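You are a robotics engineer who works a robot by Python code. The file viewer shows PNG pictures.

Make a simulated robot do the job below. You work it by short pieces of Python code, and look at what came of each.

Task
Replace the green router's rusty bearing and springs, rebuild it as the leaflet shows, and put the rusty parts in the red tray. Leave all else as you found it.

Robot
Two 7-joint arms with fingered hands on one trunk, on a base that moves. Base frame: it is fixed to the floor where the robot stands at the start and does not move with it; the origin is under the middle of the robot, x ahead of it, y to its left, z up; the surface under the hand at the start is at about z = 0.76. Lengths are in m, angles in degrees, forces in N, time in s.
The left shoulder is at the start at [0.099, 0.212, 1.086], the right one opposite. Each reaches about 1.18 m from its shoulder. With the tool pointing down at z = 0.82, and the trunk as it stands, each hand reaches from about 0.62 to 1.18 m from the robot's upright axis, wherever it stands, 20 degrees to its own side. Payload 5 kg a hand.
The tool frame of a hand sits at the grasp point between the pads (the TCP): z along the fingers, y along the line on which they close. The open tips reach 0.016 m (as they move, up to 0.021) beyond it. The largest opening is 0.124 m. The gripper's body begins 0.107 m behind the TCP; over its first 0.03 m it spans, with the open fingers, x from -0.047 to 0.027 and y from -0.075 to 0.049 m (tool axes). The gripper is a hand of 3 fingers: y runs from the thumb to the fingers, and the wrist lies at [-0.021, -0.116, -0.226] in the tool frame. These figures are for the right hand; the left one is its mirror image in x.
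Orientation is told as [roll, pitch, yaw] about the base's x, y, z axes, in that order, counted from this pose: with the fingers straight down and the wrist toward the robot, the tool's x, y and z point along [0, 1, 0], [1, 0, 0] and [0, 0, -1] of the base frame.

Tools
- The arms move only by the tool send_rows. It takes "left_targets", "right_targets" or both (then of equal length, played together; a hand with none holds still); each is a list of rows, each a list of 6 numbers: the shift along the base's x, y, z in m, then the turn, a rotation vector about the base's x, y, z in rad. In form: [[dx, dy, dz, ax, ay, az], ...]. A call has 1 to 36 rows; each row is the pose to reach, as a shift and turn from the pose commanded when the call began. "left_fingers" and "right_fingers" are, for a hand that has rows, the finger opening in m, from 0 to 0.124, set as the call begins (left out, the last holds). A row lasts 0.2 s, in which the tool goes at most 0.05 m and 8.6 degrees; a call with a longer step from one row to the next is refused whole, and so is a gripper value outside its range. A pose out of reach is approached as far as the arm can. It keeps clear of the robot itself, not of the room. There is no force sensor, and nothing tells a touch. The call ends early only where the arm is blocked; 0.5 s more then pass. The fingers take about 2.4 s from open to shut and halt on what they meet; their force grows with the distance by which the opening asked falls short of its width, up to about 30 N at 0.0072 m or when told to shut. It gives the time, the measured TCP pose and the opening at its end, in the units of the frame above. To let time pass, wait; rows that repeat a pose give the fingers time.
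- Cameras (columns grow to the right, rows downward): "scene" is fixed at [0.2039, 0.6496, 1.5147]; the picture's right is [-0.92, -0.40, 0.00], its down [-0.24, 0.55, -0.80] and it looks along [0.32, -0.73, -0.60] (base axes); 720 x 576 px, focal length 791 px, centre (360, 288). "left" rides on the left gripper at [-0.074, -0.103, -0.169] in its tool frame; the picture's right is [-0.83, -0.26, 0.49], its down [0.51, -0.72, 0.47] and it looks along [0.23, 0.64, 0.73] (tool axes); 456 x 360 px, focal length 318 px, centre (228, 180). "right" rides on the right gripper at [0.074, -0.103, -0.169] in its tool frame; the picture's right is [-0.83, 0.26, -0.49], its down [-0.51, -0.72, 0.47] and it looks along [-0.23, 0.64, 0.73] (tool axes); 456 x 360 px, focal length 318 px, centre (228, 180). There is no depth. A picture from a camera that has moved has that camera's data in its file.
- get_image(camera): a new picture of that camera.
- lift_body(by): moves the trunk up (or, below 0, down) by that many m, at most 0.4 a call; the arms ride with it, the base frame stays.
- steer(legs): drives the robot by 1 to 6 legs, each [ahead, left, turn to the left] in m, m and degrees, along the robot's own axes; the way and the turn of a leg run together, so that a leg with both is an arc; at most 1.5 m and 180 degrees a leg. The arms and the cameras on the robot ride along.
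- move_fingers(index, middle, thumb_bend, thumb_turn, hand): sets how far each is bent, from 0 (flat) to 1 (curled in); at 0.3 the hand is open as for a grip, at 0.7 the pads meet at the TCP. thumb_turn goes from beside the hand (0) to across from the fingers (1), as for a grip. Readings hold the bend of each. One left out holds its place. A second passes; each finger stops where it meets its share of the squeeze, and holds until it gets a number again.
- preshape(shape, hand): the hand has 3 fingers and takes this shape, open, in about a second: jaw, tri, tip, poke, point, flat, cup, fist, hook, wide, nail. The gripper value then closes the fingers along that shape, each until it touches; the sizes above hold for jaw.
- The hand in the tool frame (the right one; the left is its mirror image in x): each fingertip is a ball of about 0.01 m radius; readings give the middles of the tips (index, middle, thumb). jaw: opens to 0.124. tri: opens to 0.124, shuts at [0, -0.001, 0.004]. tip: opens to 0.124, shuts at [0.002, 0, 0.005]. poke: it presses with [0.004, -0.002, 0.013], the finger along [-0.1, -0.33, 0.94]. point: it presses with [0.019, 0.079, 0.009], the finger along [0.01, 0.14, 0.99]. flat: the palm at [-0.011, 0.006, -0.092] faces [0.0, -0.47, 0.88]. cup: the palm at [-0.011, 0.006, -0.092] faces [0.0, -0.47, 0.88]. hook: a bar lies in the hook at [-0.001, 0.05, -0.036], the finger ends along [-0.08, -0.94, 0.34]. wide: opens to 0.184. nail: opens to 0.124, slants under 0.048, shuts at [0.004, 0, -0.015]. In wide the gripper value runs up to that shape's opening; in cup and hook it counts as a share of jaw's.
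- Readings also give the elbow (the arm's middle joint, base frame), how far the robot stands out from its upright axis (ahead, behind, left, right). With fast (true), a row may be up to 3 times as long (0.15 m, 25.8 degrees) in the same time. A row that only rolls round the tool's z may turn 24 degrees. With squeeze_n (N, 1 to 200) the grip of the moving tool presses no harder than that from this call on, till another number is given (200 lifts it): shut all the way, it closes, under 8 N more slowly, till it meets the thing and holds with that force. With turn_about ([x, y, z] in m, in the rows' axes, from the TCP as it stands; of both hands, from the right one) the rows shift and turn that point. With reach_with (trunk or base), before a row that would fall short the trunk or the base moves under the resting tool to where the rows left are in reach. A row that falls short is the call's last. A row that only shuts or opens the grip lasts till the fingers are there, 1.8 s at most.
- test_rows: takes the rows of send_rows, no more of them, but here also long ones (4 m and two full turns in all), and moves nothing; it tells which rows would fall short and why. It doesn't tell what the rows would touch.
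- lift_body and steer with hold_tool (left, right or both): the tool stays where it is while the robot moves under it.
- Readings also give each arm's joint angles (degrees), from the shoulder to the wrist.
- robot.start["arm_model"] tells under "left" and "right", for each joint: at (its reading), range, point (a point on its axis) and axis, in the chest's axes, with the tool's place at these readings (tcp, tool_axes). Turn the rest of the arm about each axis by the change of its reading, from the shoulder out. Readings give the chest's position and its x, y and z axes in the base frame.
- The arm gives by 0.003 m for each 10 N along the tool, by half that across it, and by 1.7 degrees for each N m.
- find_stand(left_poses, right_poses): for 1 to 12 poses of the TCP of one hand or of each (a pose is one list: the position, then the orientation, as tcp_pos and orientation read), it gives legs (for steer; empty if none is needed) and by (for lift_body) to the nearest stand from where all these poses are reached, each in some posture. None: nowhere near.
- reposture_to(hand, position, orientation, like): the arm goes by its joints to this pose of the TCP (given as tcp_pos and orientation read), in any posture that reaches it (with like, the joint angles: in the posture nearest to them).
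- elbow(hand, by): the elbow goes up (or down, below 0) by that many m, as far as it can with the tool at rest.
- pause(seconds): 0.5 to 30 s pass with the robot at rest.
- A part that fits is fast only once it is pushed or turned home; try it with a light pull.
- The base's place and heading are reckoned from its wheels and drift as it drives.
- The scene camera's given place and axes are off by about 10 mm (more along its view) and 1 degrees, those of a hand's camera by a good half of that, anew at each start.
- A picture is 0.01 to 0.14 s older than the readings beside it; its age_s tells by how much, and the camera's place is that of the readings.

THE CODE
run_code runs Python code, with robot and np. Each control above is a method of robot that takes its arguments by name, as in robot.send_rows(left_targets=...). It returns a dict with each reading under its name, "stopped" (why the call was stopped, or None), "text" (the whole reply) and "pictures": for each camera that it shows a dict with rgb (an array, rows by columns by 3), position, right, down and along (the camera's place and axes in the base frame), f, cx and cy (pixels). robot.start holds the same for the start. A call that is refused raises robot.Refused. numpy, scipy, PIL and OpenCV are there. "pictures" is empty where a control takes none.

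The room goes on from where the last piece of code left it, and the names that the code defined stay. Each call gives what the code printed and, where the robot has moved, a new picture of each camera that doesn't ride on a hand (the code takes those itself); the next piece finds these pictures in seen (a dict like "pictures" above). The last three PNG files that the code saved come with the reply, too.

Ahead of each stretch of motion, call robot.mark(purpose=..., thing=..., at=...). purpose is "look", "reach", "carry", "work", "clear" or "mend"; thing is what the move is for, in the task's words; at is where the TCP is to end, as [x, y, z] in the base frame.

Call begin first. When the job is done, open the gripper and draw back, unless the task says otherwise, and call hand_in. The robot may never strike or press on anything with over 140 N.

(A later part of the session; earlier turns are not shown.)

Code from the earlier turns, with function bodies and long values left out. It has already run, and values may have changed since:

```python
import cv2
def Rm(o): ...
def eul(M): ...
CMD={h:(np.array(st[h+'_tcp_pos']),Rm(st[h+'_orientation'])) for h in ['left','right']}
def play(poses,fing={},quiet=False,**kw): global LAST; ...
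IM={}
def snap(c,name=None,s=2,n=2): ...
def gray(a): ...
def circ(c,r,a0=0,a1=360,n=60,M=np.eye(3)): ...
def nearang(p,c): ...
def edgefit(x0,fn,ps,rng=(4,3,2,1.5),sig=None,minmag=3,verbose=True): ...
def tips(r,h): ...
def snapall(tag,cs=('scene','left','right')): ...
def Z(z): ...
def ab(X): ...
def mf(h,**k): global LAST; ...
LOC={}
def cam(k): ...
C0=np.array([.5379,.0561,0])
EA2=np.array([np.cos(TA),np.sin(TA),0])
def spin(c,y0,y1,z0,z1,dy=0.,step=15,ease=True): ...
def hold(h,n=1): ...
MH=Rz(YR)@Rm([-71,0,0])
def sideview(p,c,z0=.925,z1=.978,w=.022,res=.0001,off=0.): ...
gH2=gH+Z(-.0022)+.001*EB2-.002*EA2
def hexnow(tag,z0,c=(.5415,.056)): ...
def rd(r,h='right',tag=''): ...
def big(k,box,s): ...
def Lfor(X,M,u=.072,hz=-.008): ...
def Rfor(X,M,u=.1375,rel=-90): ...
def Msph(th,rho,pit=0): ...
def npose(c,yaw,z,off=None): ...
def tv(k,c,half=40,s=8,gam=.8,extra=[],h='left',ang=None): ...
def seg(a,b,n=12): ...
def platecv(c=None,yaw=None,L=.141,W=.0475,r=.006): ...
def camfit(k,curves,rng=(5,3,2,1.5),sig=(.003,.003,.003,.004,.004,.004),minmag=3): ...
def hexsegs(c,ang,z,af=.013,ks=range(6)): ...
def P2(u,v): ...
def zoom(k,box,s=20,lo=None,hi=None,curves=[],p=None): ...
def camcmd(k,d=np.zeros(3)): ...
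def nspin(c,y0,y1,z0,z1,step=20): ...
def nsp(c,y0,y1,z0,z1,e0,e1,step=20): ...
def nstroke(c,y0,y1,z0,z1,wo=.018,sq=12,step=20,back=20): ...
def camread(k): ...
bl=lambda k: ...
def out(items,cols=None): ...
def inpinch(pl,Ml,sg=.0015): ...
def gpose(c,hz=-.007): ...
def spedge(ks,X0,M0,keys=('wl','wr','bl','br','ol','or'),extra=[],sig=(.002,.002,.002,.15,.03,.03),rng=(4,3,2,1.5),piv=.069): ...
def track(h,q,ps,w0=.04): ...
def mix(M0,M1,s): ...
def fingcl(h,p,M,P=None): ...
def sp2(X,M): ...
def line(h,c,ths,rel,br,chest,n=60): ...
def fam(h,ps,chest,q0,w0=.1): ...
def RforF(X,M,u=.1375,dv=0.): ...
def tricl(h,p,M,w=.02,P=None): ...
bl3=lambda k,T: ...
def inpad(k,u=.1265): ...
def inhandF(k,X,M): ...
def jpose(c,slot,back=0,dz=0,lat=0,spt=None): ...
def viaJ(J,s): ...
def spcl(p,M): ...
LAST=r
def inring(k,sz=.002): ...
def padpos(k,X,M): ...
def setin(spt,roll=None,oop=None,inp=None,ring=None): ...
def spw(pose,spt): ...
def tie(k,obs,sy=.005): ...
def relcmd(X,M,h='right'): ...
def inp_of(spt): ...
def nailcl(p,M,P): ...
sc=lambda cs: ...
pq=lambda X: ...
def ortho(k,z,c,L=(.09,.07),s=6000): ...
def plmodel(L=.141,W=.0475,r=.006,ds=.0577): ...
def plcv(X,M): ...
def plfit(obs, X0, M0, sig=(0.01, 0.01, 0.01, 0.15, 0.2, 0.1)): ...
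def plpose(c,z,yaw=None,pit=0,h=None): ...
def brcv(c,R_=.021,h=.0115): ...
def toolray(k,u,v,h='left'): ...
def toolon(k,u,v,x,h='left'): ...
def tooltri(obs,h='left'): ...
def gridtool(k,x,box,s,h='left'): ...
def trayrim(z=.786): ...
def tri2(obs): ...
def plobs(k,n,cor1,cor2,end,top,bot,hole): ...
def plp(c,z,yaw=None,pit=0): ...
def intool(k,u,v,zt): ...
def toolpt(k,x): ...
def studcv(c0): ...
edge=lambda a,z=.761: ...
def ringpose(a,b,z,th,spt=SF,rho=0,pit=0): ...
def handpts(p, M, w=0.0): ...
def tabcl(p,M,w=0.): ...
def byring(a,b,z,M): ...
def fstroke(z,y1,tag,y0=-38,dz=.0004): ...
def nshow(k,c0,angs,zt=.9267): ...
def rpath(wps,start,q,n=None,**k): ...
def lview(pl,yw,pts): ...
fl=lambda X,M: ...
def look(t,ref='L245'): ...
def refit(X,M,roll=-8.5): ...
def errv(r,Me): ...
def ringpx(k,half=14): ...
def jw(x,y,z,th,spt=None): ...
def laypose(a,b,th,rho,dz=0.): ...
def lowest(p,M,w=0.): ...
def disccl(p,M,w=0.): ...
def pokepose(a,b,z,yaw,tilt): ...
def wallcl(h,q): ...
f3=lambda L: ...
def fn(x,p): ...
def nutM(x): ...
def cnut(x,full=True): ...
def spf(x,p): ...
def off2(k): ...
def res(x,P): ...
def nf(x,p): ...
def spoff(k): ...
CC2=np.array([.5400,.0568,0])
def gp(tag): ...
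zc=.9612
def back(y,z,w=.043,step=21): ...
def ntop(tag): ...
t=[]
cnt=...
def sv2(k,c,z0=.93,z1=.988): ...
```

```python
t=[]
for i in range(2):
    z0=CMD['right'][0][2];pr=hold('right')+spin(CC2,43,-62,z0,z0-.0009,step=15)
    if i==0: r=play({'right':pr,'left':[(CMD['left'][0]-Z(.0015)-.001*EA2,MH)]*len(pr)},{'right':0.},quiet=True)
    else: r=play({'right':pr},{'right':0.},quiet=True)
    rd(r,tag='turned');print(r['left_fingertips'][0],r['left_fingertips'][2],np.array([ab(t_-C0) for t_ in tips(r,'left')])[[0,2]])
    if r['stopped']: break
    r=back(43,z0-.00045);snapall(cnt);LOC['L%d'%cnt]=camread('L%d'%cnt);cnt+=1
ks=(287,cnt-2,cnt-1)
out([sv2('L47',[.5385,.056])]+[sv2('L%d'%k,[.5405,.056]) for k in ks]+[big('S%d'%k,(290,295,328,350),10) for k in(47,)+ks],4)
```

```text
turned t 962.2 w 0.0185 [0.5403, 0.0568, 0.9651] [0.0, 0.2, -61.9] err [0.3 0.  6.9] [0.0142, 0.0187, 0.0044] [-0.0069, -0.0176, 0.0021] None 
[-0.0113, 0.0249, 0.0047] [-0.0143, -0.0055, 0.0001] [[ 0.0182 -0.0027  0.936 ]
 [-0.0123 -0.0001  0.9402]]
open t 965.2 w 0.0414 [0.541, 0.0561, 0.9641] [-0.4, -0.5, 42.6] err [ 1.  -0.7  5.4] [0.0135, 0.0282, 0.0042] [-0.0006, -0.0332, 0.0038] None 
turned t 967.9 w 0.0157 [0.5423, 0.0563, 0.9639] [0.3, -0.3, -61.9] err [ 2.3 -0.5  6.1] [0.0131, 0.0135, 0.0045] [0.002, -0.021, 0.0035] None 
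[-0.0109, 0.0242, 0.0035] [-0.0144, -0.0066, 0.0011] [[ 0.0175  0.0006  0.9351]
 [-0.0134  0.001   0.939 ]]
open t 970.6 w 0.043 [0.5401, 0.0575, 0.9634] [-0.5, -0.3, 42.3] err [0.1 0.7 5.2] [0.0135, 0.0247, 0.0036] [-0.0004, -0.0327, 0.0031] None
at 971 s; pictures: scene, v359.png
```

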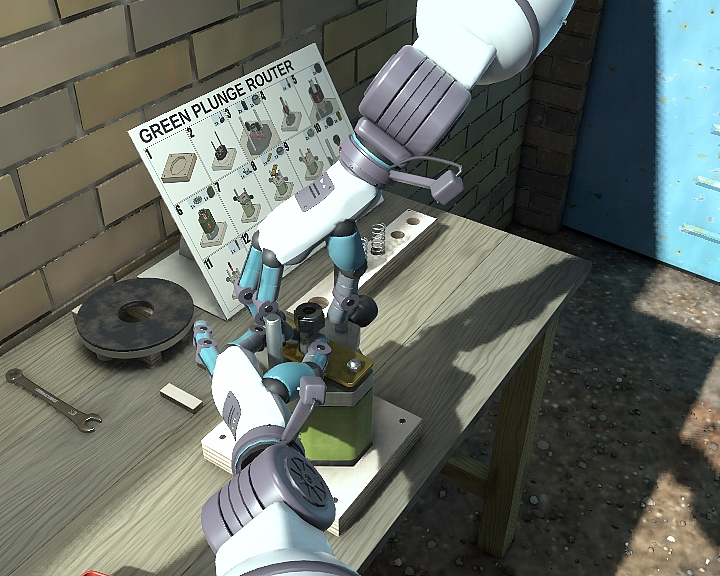

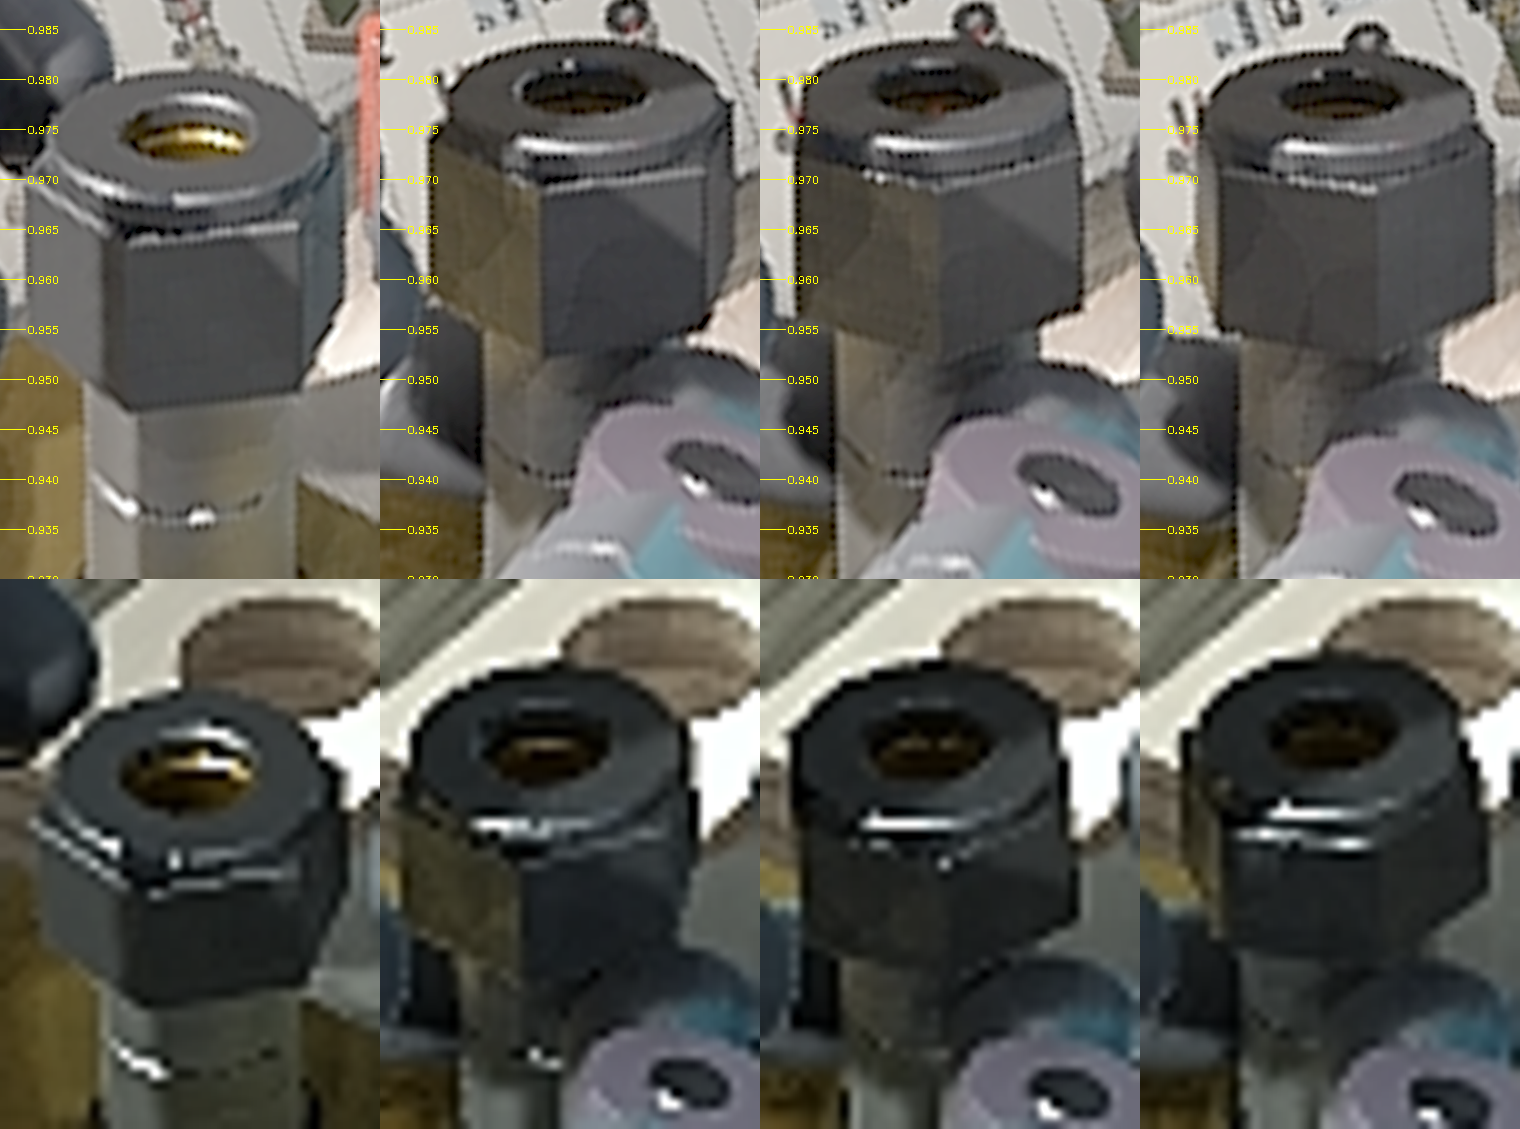

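```python
def blend(k1,k2,box,s):
    a=gray(big(k1,box,s));b=gray(big(k2,box,s));f=lambda g:np.clip(255*(g/255.)**.7,0,255).astype('u1');return np.dstack([f(a),f(b),f(b)])
out([big('S279',(240,250,400,480),4),big('S289',(240,250,400,480),4),blend('S279','S289',(240,250,400,480),4),big('L289',(130,90,400,360),3),big('L280',(130,90,400,360),3)],3)
```

```text
at 971 s; pictures: v360.png
```

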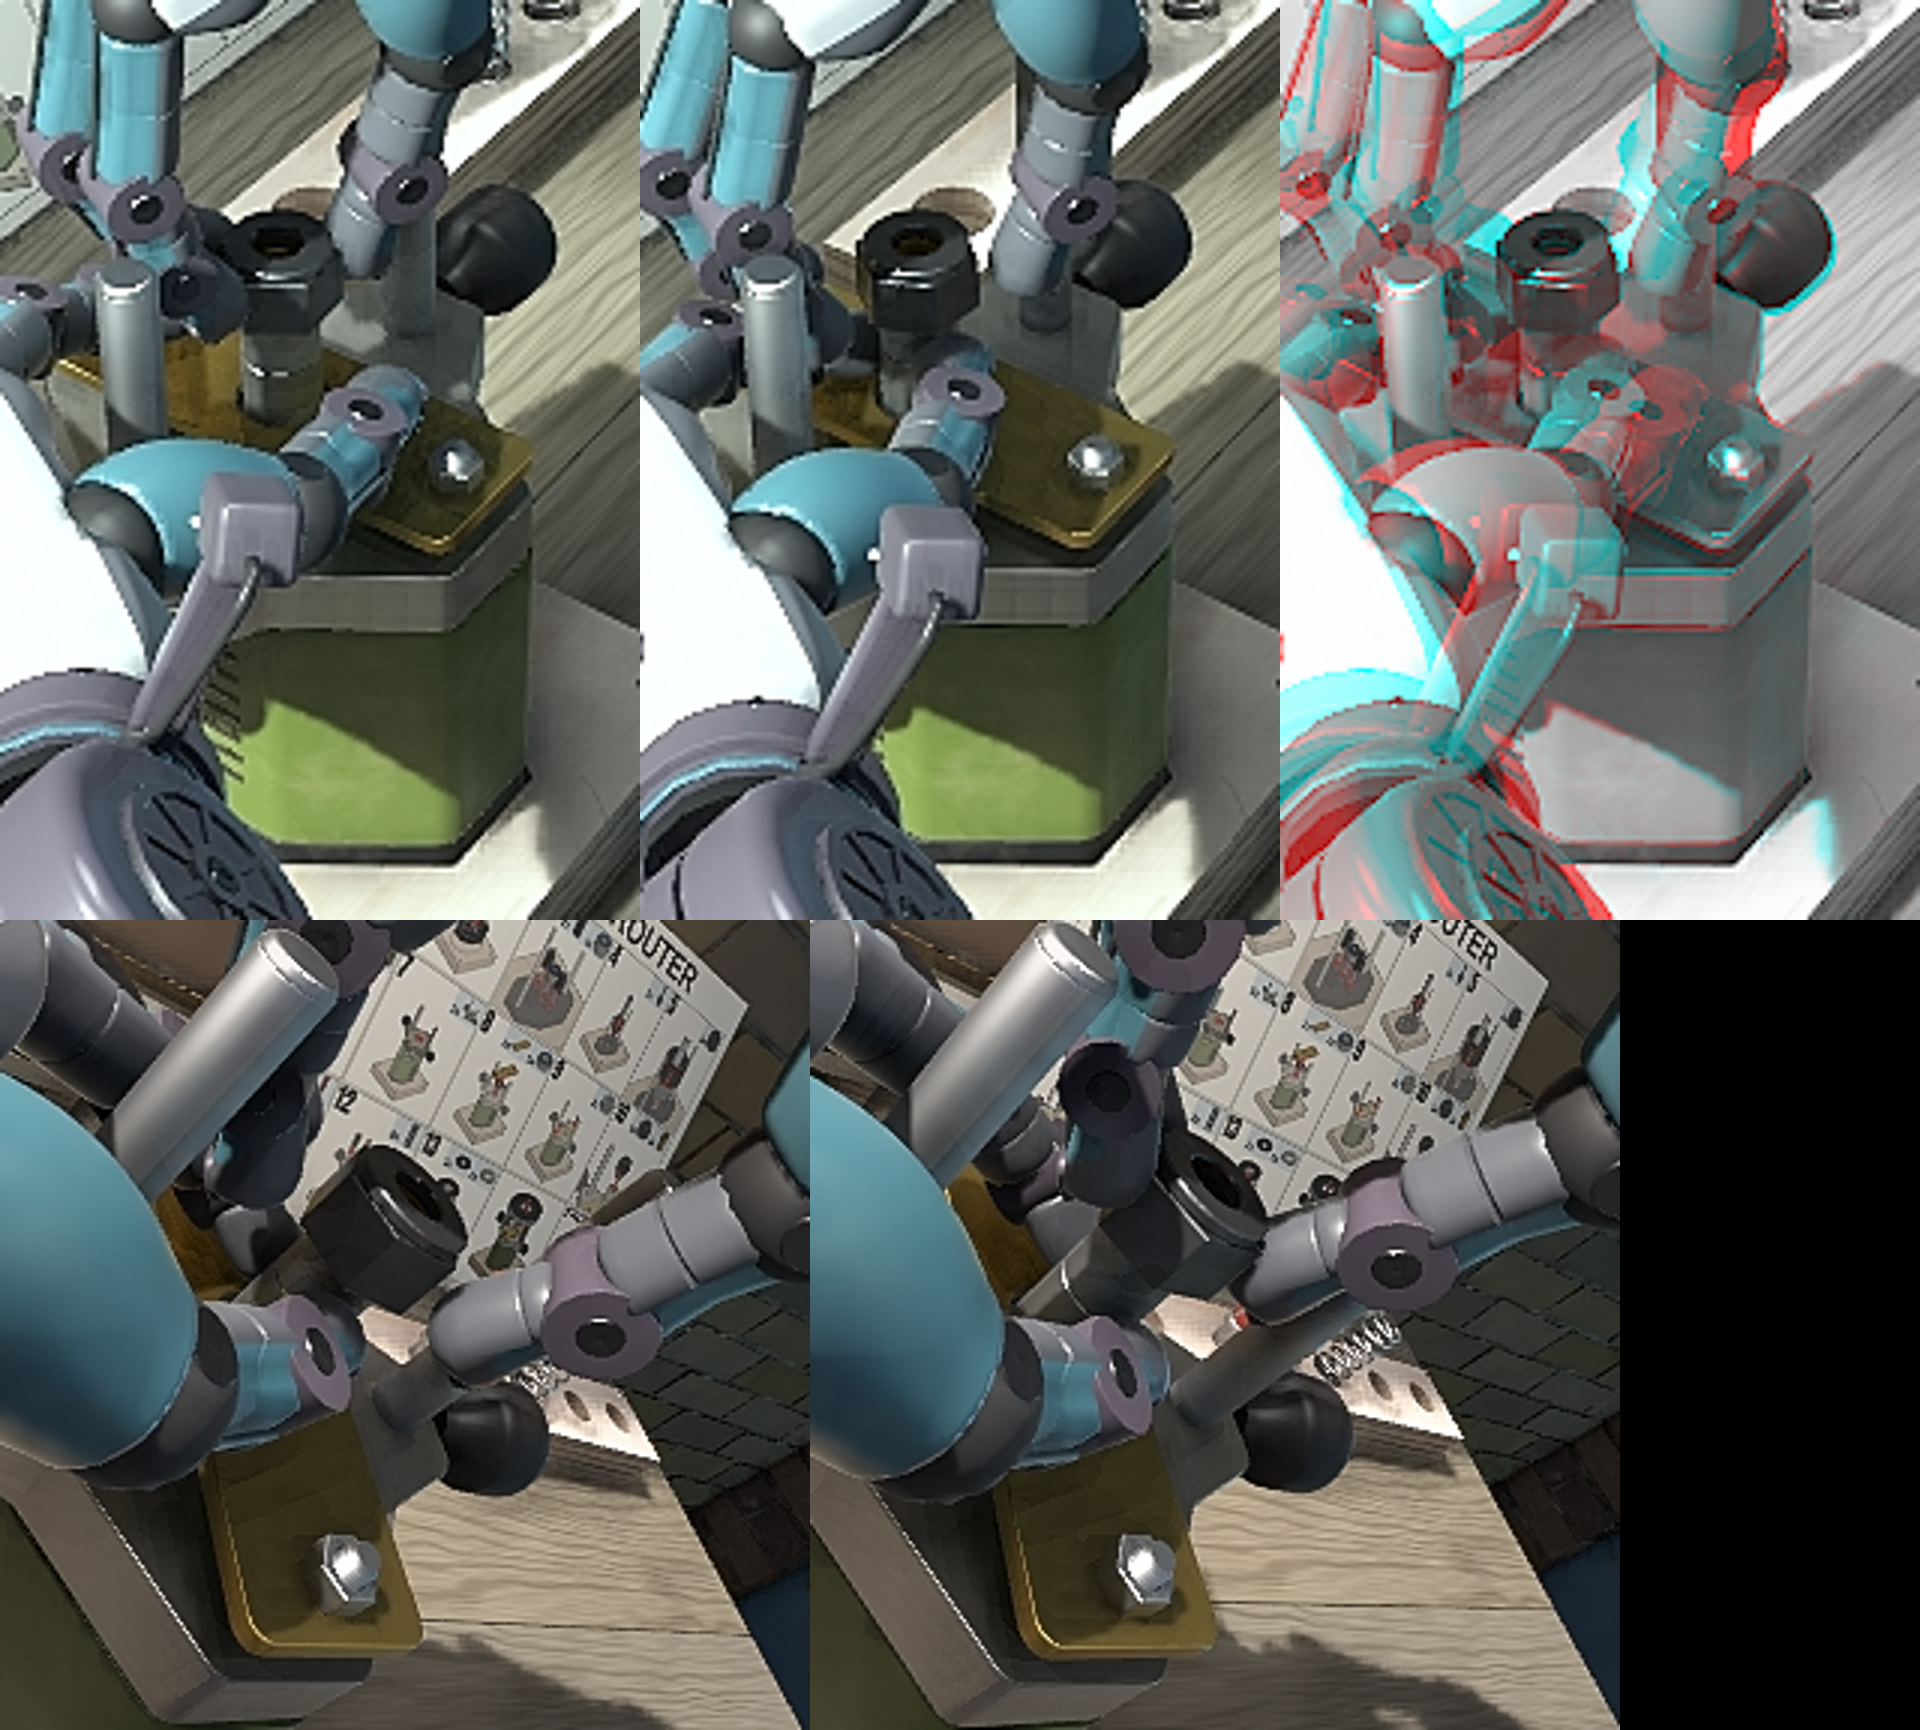

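```python
robot.mark(purpose='mend',thing='spindle (fresh hold)',at=[float(v) for v in gH2])
r=mf('left',index=.56,thumb_bend=.58);print(np.array([ab(t_-C0) for t_ in tips(r,'left')])[[0,2]])
snapall(290);LOC['L290']=camread('L290');LOC['R290']=camread('R290')
out([sv2('L47',[.5385,.056]),sv2('L290',[.539,.056]),big('S47',(290,295,328,350),10),big('S290',(290,295,328,350),10),blend('S279','S290',(240,250,400,480),4),big('R290',(170,180,290,300),6),big('R47',(170,180,290,300),6)],4)
```

```text
left t 971.7 w 0.0499 [0.55, 0.0, 0.57, 0.95] tips [[-0.0088, 0.0328, 0.0039], [0.0156, 0.1315, -0.0241], [-0.0109, -0.0315, 0.0039]] err [-0.9  1.4  3.9] [-71.1, 0.1, -8.5] None
[[ 0.029   0.0018  0.9325]
 [-0.0352 -0.0009  0.9346]]
at 972 s; pictures: scene, v361.png
```

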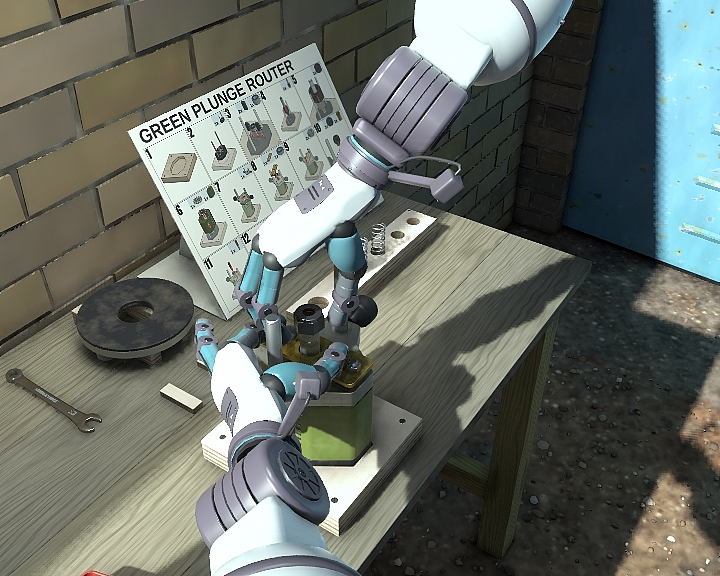

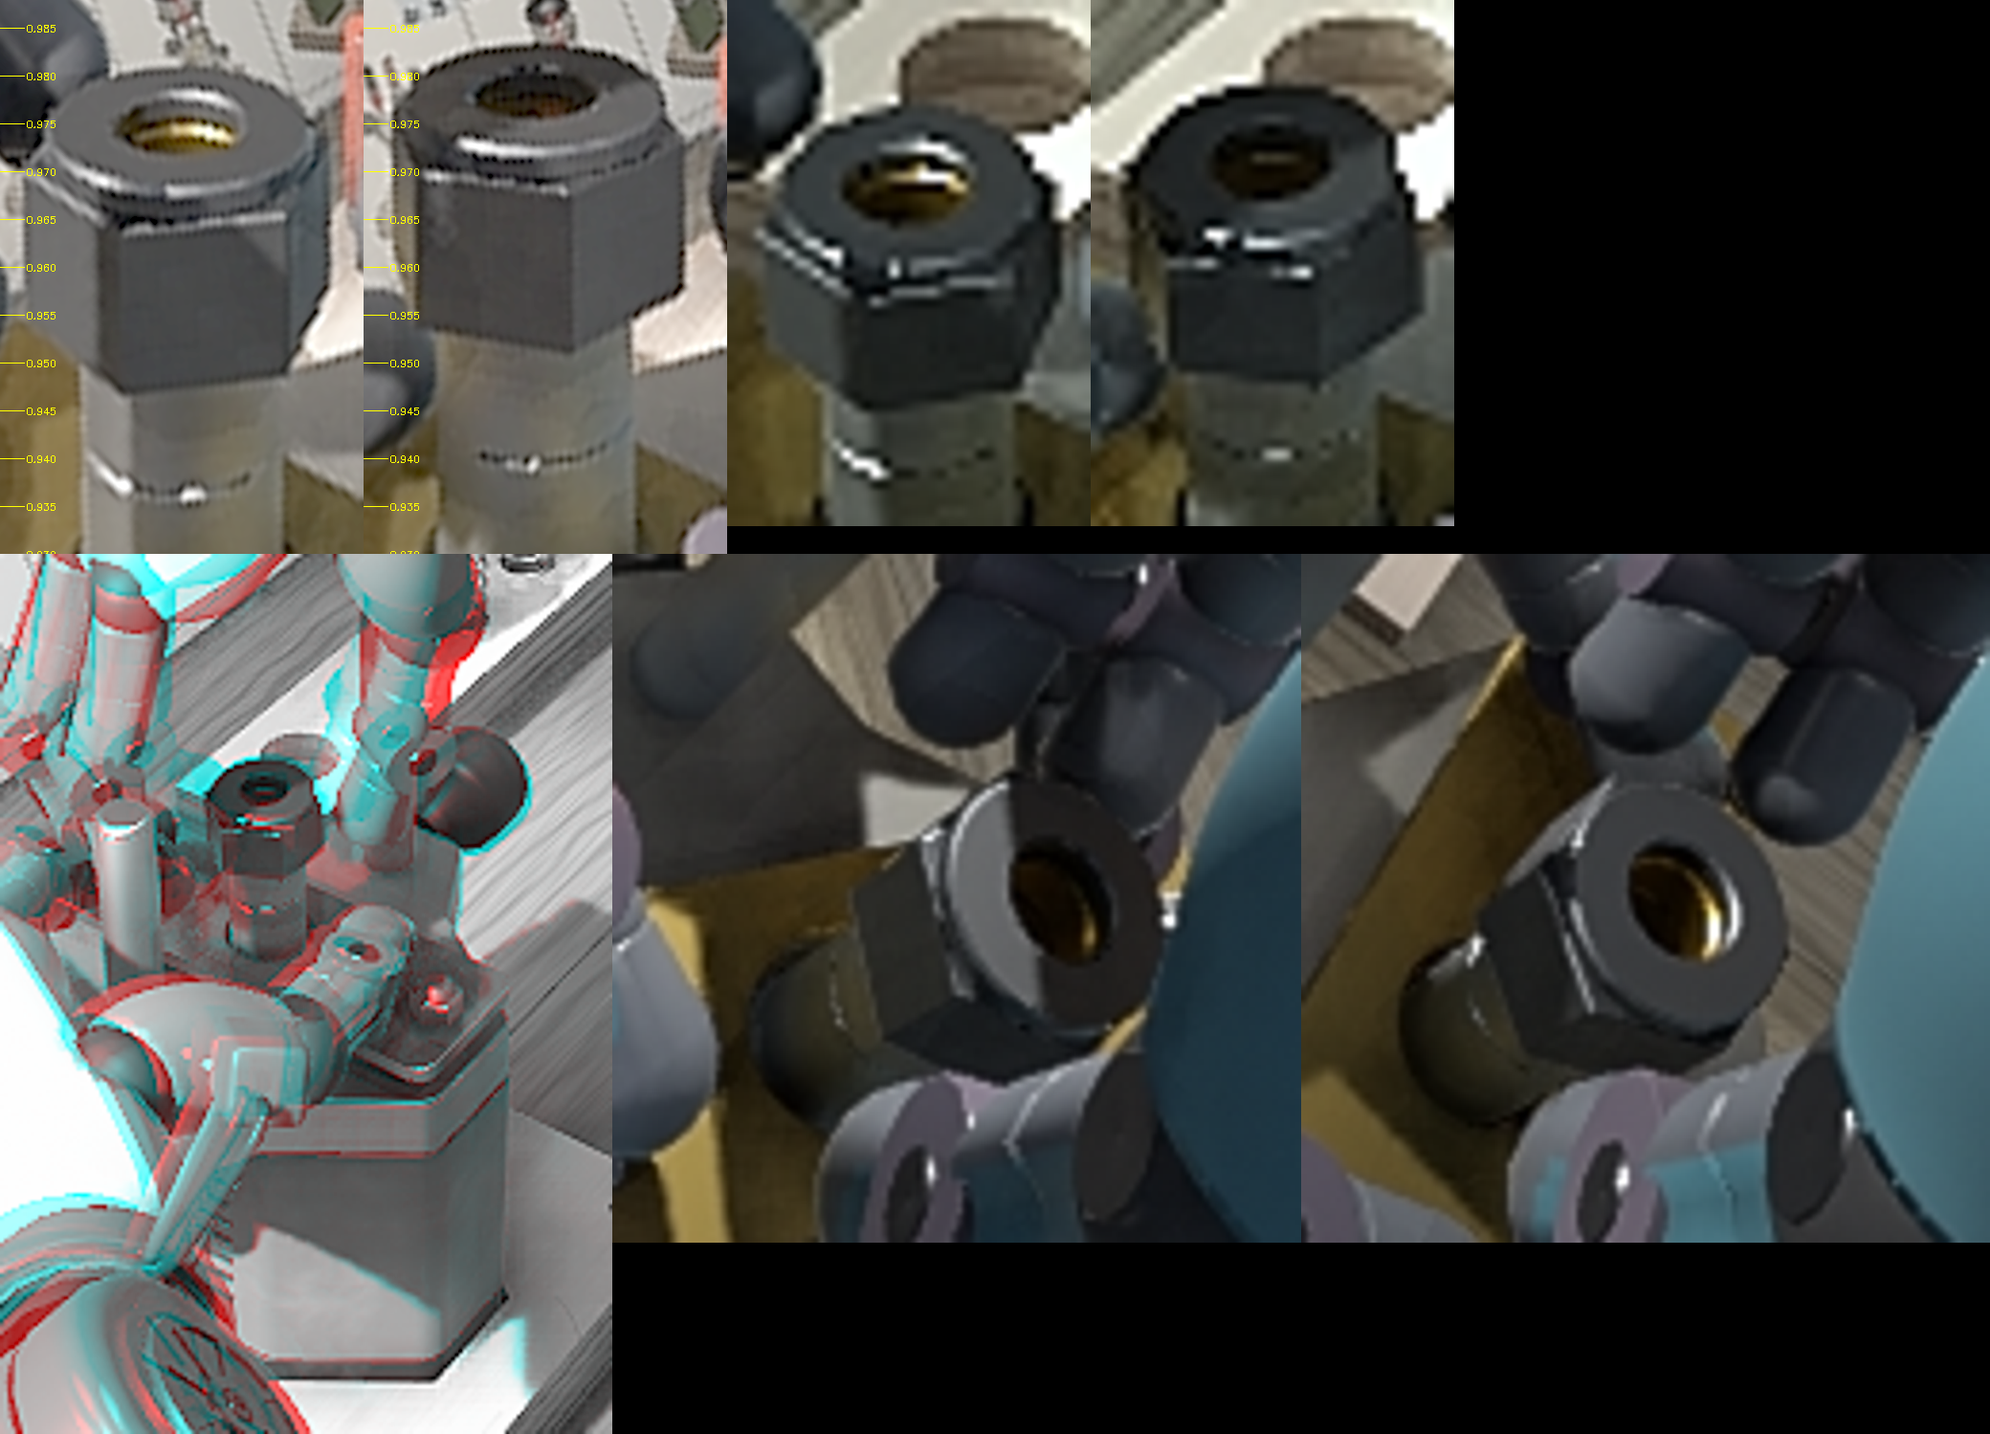

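```python
robot.mark(purpose='work',thing='collet nut (screw home)',at=[float(v) for v in CMD['right'][0]])
r=mf('left',index=.8,thumb_bend=.8);print(np.array([ab(t_-C0) for t_ in tips(r,'left')])[[0,2]])
cnt=291;y0=43
for i in range(3):
    z0=CMD['right'][0][2];pr=hold('right')+spin(CC2,y0,-62,z0,z0-.0012,step=14)
    r=play({'right':pr},{'right':0.},quiet=True)
    rd(r,tag='turned');print(r['left_fingertips'][0],r['left_fingertips'][2],r['left_orientation'],np.array([ab(t_-C0) for t_ in tips(r,'left')])[[0,2]])
    if r['stopped']: break
    y0=34;r=back(y0,z0-.0002,.041);snapall(cnt);LOC['L%d'%cnt]=camread('L%d'%cnt);cnt+=1
ks=tuple(range(291,cnt))
out([sv2('L47',[.5385,.056])]+[sv2('L%d'%k,[.540,.056]) for k in ks]+[big('S%d'%k,(290,295,328,350),10) for k in(47,)+ks],4)
```

```text
left t 973.0 w 0.0205 [0.6, 0.0, 0.67, 0.97] tips [[-0.0114, 0.026, 0.004], [0.0156, 0.1315, -0.0241], [-0.0114, -0.0093, 0.0027]] err [-2.   0.5  1.5] [-71.0, 0.4, -8.6] None
[[ 0.0214 -0.0005  0.9324]
 [-0.0139 -0.0003  0.9331]]
turned t 976.2 w 0.0224 [0.5414, 0.0564, 0.96] [0.2, -0.2, -62.1] err [ 1.4 -0.4  3. ] [0.0122, 0.0152, 0.0041] [0.0025, -0.0206, 0.0017] None 
[-0.0114, 0.026, 0.004] [-0.0114, -0.0093, 0.0027] [-70.8, 0.0, -8.8] [[ 0.0201 -0.0008  0.9332]
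 [-0.0152 -0.0005  0.9336]]
open t 978.9 w 0.0464 [0.5502, 0.0497, 0.9655] [-1.0, -0.8, 31.9] err [10.2 -7.1  7.5] [0.0076, 0.0363, 0.0057] [-0.0005, -0.0322, 0.0042] None 
turned t 981.7 w 0.0135 [0.5426, 0.0556, 0.9615] [0.3, -0.1, -62.3] err [ 2.6 -1.2  4.7] [0.0134, 0.0102, 0.0037] [0.0003, -0.0196, 0.0024] None 
[-0.0118, 0.0233, 0.0035] [-0.0132, -0.0088, 0.0011] [-71.0, 0.0, -8.8] [[ 0.0167 -0.0005  0.9329]
 [-0.0155  0.0005  0.935 ]]
open t 984.4 w 0.045 [0.5491, 0.0505, 0.9647] [-1.0, -0.4, 31.6] err [ 9.1 -6.3  6.9] [0.0069, 0.0375, 0.0054] [0.0001, -0.033, 0.0046] None 
turned t 987.7 w 0.0102 [0.5439, 0.0536, 0.9621] [-0.2, -0.4, -62.2] err [ 3.9 -3.2  5.5] [0.0084, -0.0071, -0.0009] [0.0033, -0.012, 0.0005] None 
[-0.0122, 0.0186, 0.0018] [-0.0127, -0.0043, -0.0007] [-71.1, 0.0, -8.7] [[ 0.013   0.0052  0.9379]
 [-0.0099  0.0068  0.9391]]
open t 990.4 w 0.0484 [0.5504, 0.0485, 0.9625] [-1.3, -0.3, 31.7] err [10.4 -8.3  4.9] [0.0078, 0.0377, 0.0061] [-0.0011, -0.0331, 0.0038] None
at 991 s; pictures: scene, v362.png
```

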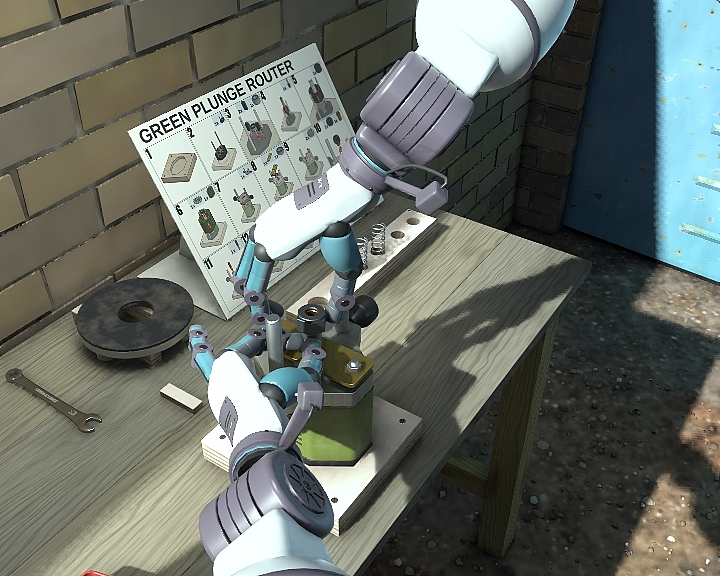

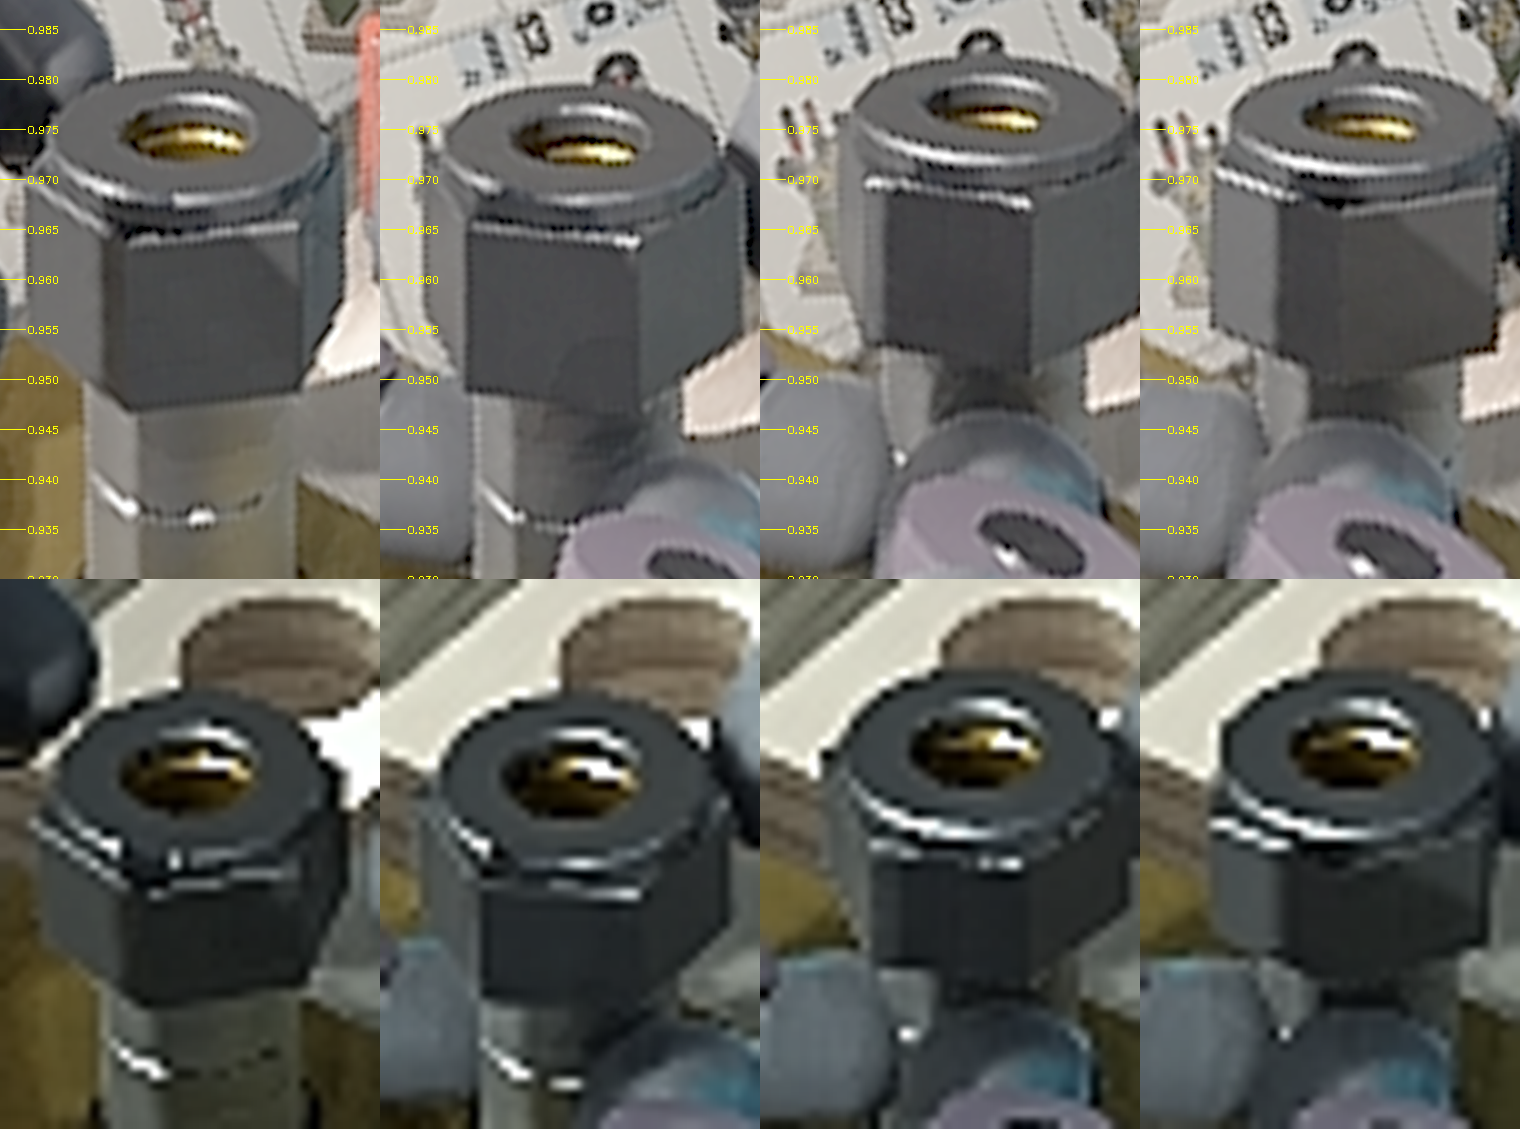

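```python
robot.mark(purpose='mend',thing='collet nut (free the hands)',at=[float(v) for v in CC2+Z(.9605)])
z0=CMD['right'][0][2];print(z0)
r=play({'right':spin(CC2,34,-8,z0,.9612,step=14)},quiet=True);rd(r)
r=mf('left',index=.56,thumb_bend=.58);print(np.array([ab(t_-C0) for t_ in tips(r,'left')])[[0,2]]);rd(r)
snapall(294);LOC['L294']=camread('L294');LOC['R294']=camread('R294')
out([sv2('L47',[.5385,.056]),sv2('L294',[.539,.056]),big('S47',(290,295,328,350),10),big('S294',(290,295,328,350),10),blend('S279','S294',(240,250,400,480),4),big('R294',(150,160,290,300),5),big('L294',(130,90,400,360),3)],4)
```

```text
0.9576000000000005
 t 991.8 w 0.0387 [0.5372, 0.0571, 0.9659] [0.2, 0.1, -8.1] err [-2.8  0.3  4.7] [0.0129, 0.0253, 0.0041] [0.001, -0.03, 0.0035] None 
left t 993.3 w 0.0479 [0.56, 0.0, 0.57, 0.95] tips [[-0.009, 0.0314, 0.0055], [0.0156, 0.1315, -0.0241], [-0.0103, -0.0327, 0.0033]] err [-1.6  0.1  4. ] [-71.0, 0.0, -8.5] None
[[ 0.0272 -0.0012  0.9323]
 [-0.0369 -0.0016  0.9343]]
 t 993.3 w 0.0408 [0.5377, 0.0566, 0.9654] [0.2, 0.2, -7.8] err [-2.3 -0.2  4.2] [0.0135, 0.0304, 0.0049] [0.0004, -0.0305, 0.0031] None
at 993 s; pictures: scene, v363.png
```

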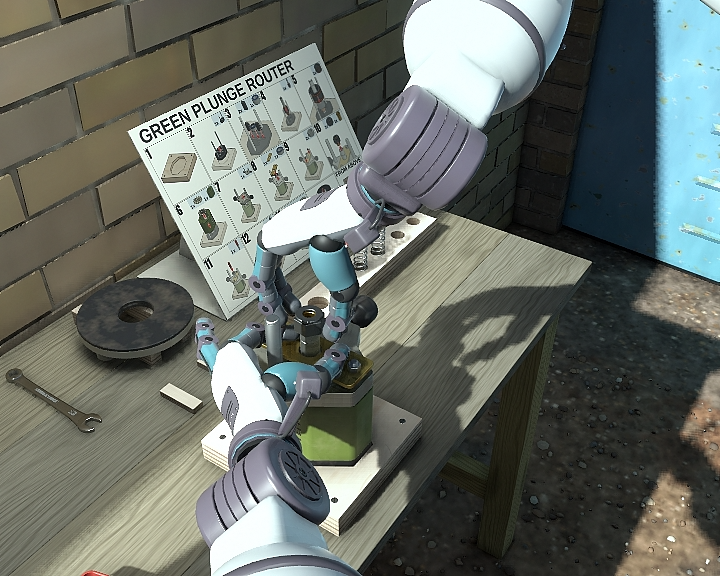

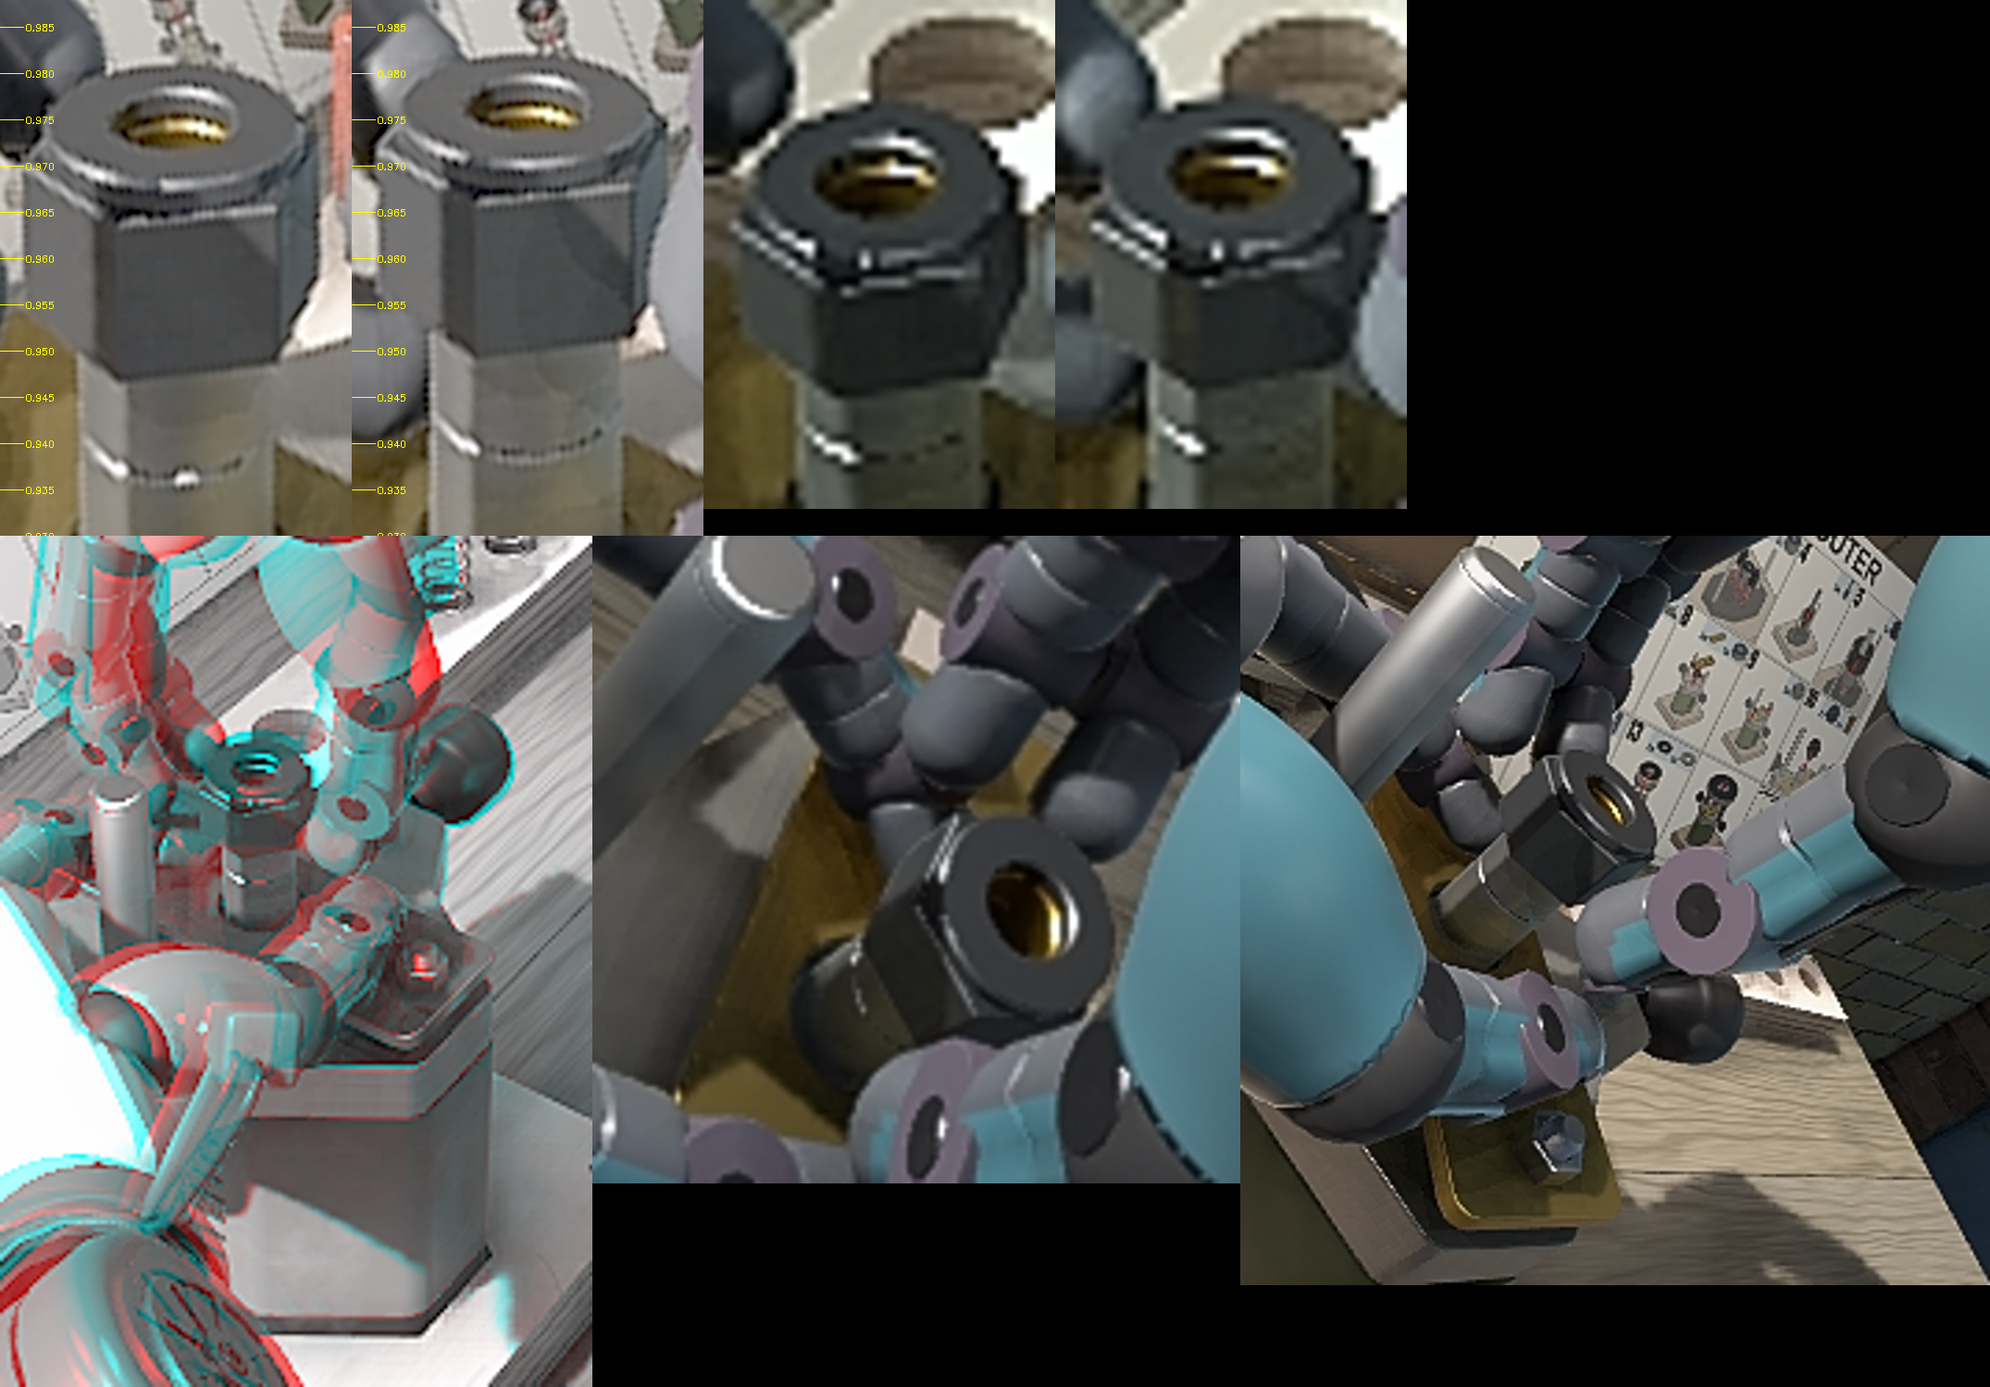

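```python
snap('left','L294b',0,n=8);LOC['L294b']=LOC['L294']|{'rgb':IM['L294b']['rgb']}
def gapfit(k,a0=None,show=None):
    p=cam(k)
    def g1(x,p):
        a=nearang(p,x);c=np.array([x[0],x[1],0])
        return [circ(c+Z(x[2]),.011,a-70,a+(70 if free else -5),20)]+[np.array([c+.011*np.array([np.cos(np.radians(a+s)),np.sin(np.radians(a+s)),0])+Z(z) for z in np.linspace(.93,.946,12)]) for s in((87,-87) if free else(-87,))]
    def g2(x,p):
        a=nearang(p,x);return [circ(x[:3],.0137,a+110,a+250,24),circ(x[:3],.0068,a-75,a+75,16)]
    return g1,g2
def prof(k,c):
    im=gray(sideview(cam(k),c,z0=.93,z1=.988,w=.019,off=.011));return im
A=prof('L47',[.5385,.056]);f=lambda g:cv2.GaussianBlur(g,(0,0),3)-cv2.GaussianBlur(g,(0,0),14)
def mt(B,box,m=45):
    x0,y0,x1,y1=box;Bp=np.pad(f(B),m,mode='edge');c=cv2.matchTemplate(Bp[y0:y1+2*m,x0:x1+2*m],f(A)[y0:y1,x0:x1],cv2.TM_CCOEFF_NORMED);j,i=np.unravel_index(c.argmax(),c.shape);return (i-m)/10,-(j-m)/10,round(float(c.max()),2)
def gap3(k,c=(.539,.056)):
    B=prof(k,list(c));o=[mt(B,b) for b in((110,85,270,175),(95,370,290,425),(80,470,165,535))];print(k,'hole',o[0],'lower edge',o[1],'groove',o[2],' => %.1f %.1f'%(o[0][1]-o[2][1],o[1][1]-o[2][1]))
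for k,c in(('L48',(.5415,.055)),('L55',(.5415,.056)),('L291',(.54,.056)),('L294',(.539,.056)),('L294b',(.539,.056))): gap3(k,c)
print(hexnow(294,.9505,(.5388,.056)))
```

```text
L48 hole (np.float64(-0.1), np.float64(1.5), 0.94) lower edge (np.float64(0.2), np.float64(1.8), 0.62) groove (np.float64(1.8), np.float64(0.7), 0.6)  => 0.8 1.1
L55 hole (np.float64(-2.3), np.float64(4.2), 0.42) lower edge (np.float64(-1.8), np.float64(1.0), 0.66) groove (np.float64(-0.1), np.float64(-1.1), 0.66)  => 5.3 2.1
L291 hole (np.float64(1.3), np.float64(-1.3), 0.79) lower edge (np.float64(-2.1), np.float64(1.4), 0.49) groove (np.float64(0.6), np.float64(-0.8), 0.81)  => -0.5 2.2
L294 hole (np.float64(0.0), np.float64(1.4), 0.93) lower edge (np.float64(0.1), np.float64(2.7), 0.92) groove (np.float64(-0.2), np.float64(2.5), 0.88)  => -1.1 0.2
L294b hole (np.float64(0.0), np.float64(1.4), 0.93) lower edge (np.float64(0.1), np.float64(2.7), 0.92) groove (np.float64(-0.1), np.float64(2.5), 0.88)  => -1.1 0.2
(np.float64(29.38870158308244), np.float64(0.0), 0.001, -0.001)
at 993 s; pictures: none, as the robot has not moved
```

```python
robot.mark(purpose='work',thing='collet nut (tighten home)',at=[float(v) for v in CC2+Z(.9645)])
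r=mf('left',index=.8,thumb_bend=.8);print(np.array([ab(t_-C0) for t_ in tips(r,'left')])[[0,2]])
CC2=np.array([.5408,.0568,0]);zt=.9602
r=play({'right':spin(CC2,-8,0,.9612,zt,step=4)+[(CC2+Z(zt),Rm([0,0,0]))]*2},{'right':0.},quiet=True);rd(r);print(r['right_fingertips'])
snapall(295);LOC['L295']=camread('L295')
r=play({'right':spin(CC2,0,-30,zt,zt-.0003,step=6)},quiet=True);rd(r);print(r['right_fingertips'],r['left_fingertips'],r['left_orientation'],np.array([ab(t_-C0) for t_ in tips(r,'left')])[[0,2]])
snapall(296);LOC['L296']=camread('L296')
out([big('L295',(190,130,310,250),6),big('L296',(190,130,310,250),6),big('R295',(180,190,280,290),7),big('R296',(180,190,280,290),7),big('S295',(280,290,340,360),10),big('S296',(280,290,340,360),10)],2)
```

```text
left t 994.6 w 0.0205 [0.6, 0.0, 0.68, 0.97] tips [[-0.0128, 0.0257, 0.0042], [0.0156, 0.1315, -0.0241], [-0.0116, -0.0097, 0.0022]] err [-2.6  1.   1.8] [-70.9, 0.1, -8.5] None
[[ 0.0204 -0.0007  0.9341]
 [-0.0151  0.0004  0.9337]]
 t 995.9 w 0.0235 [0.5402, 0.0554, 0.965] [0.0, 0.2, -0.1] err [-0.6 -1.4  4.8] [0.0132, 0.0204, 0.0045] [-0.0003, -0.0225, 0.0029] None 
[[0.0132, 0.0204, 0.0045], [-0.0125, 0.0206, 0.0042], [-0.0003, -0.0225, 0.0029]]
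 t 997.4 w 0.0217 [0.5415, 0.0577, 0.964] [0.0, 0.1, -29.9] err [0.7 0.9 4.1] [0.013, 0.0188, 0.0041] [-0.0036, -0.0224, 0.0028] None 
[[0.013, 0.0188, 0.0041], [-0.0135, 0.0212, 0.004], [-0.0036, -0.0224, 0.0028]] [[-0.0119, 0.0258, 0.004], [0.0156, 0.1315, -0.0241], [-0.0112, -0.0088, 0.0008]] [-71.0, 0.1, -8.8] [[ 0.0203 -0.0008  0.9335]
 [-0.0144  0.0015  0.9339]]
at 998 s; pictures: scene, v364.png
```

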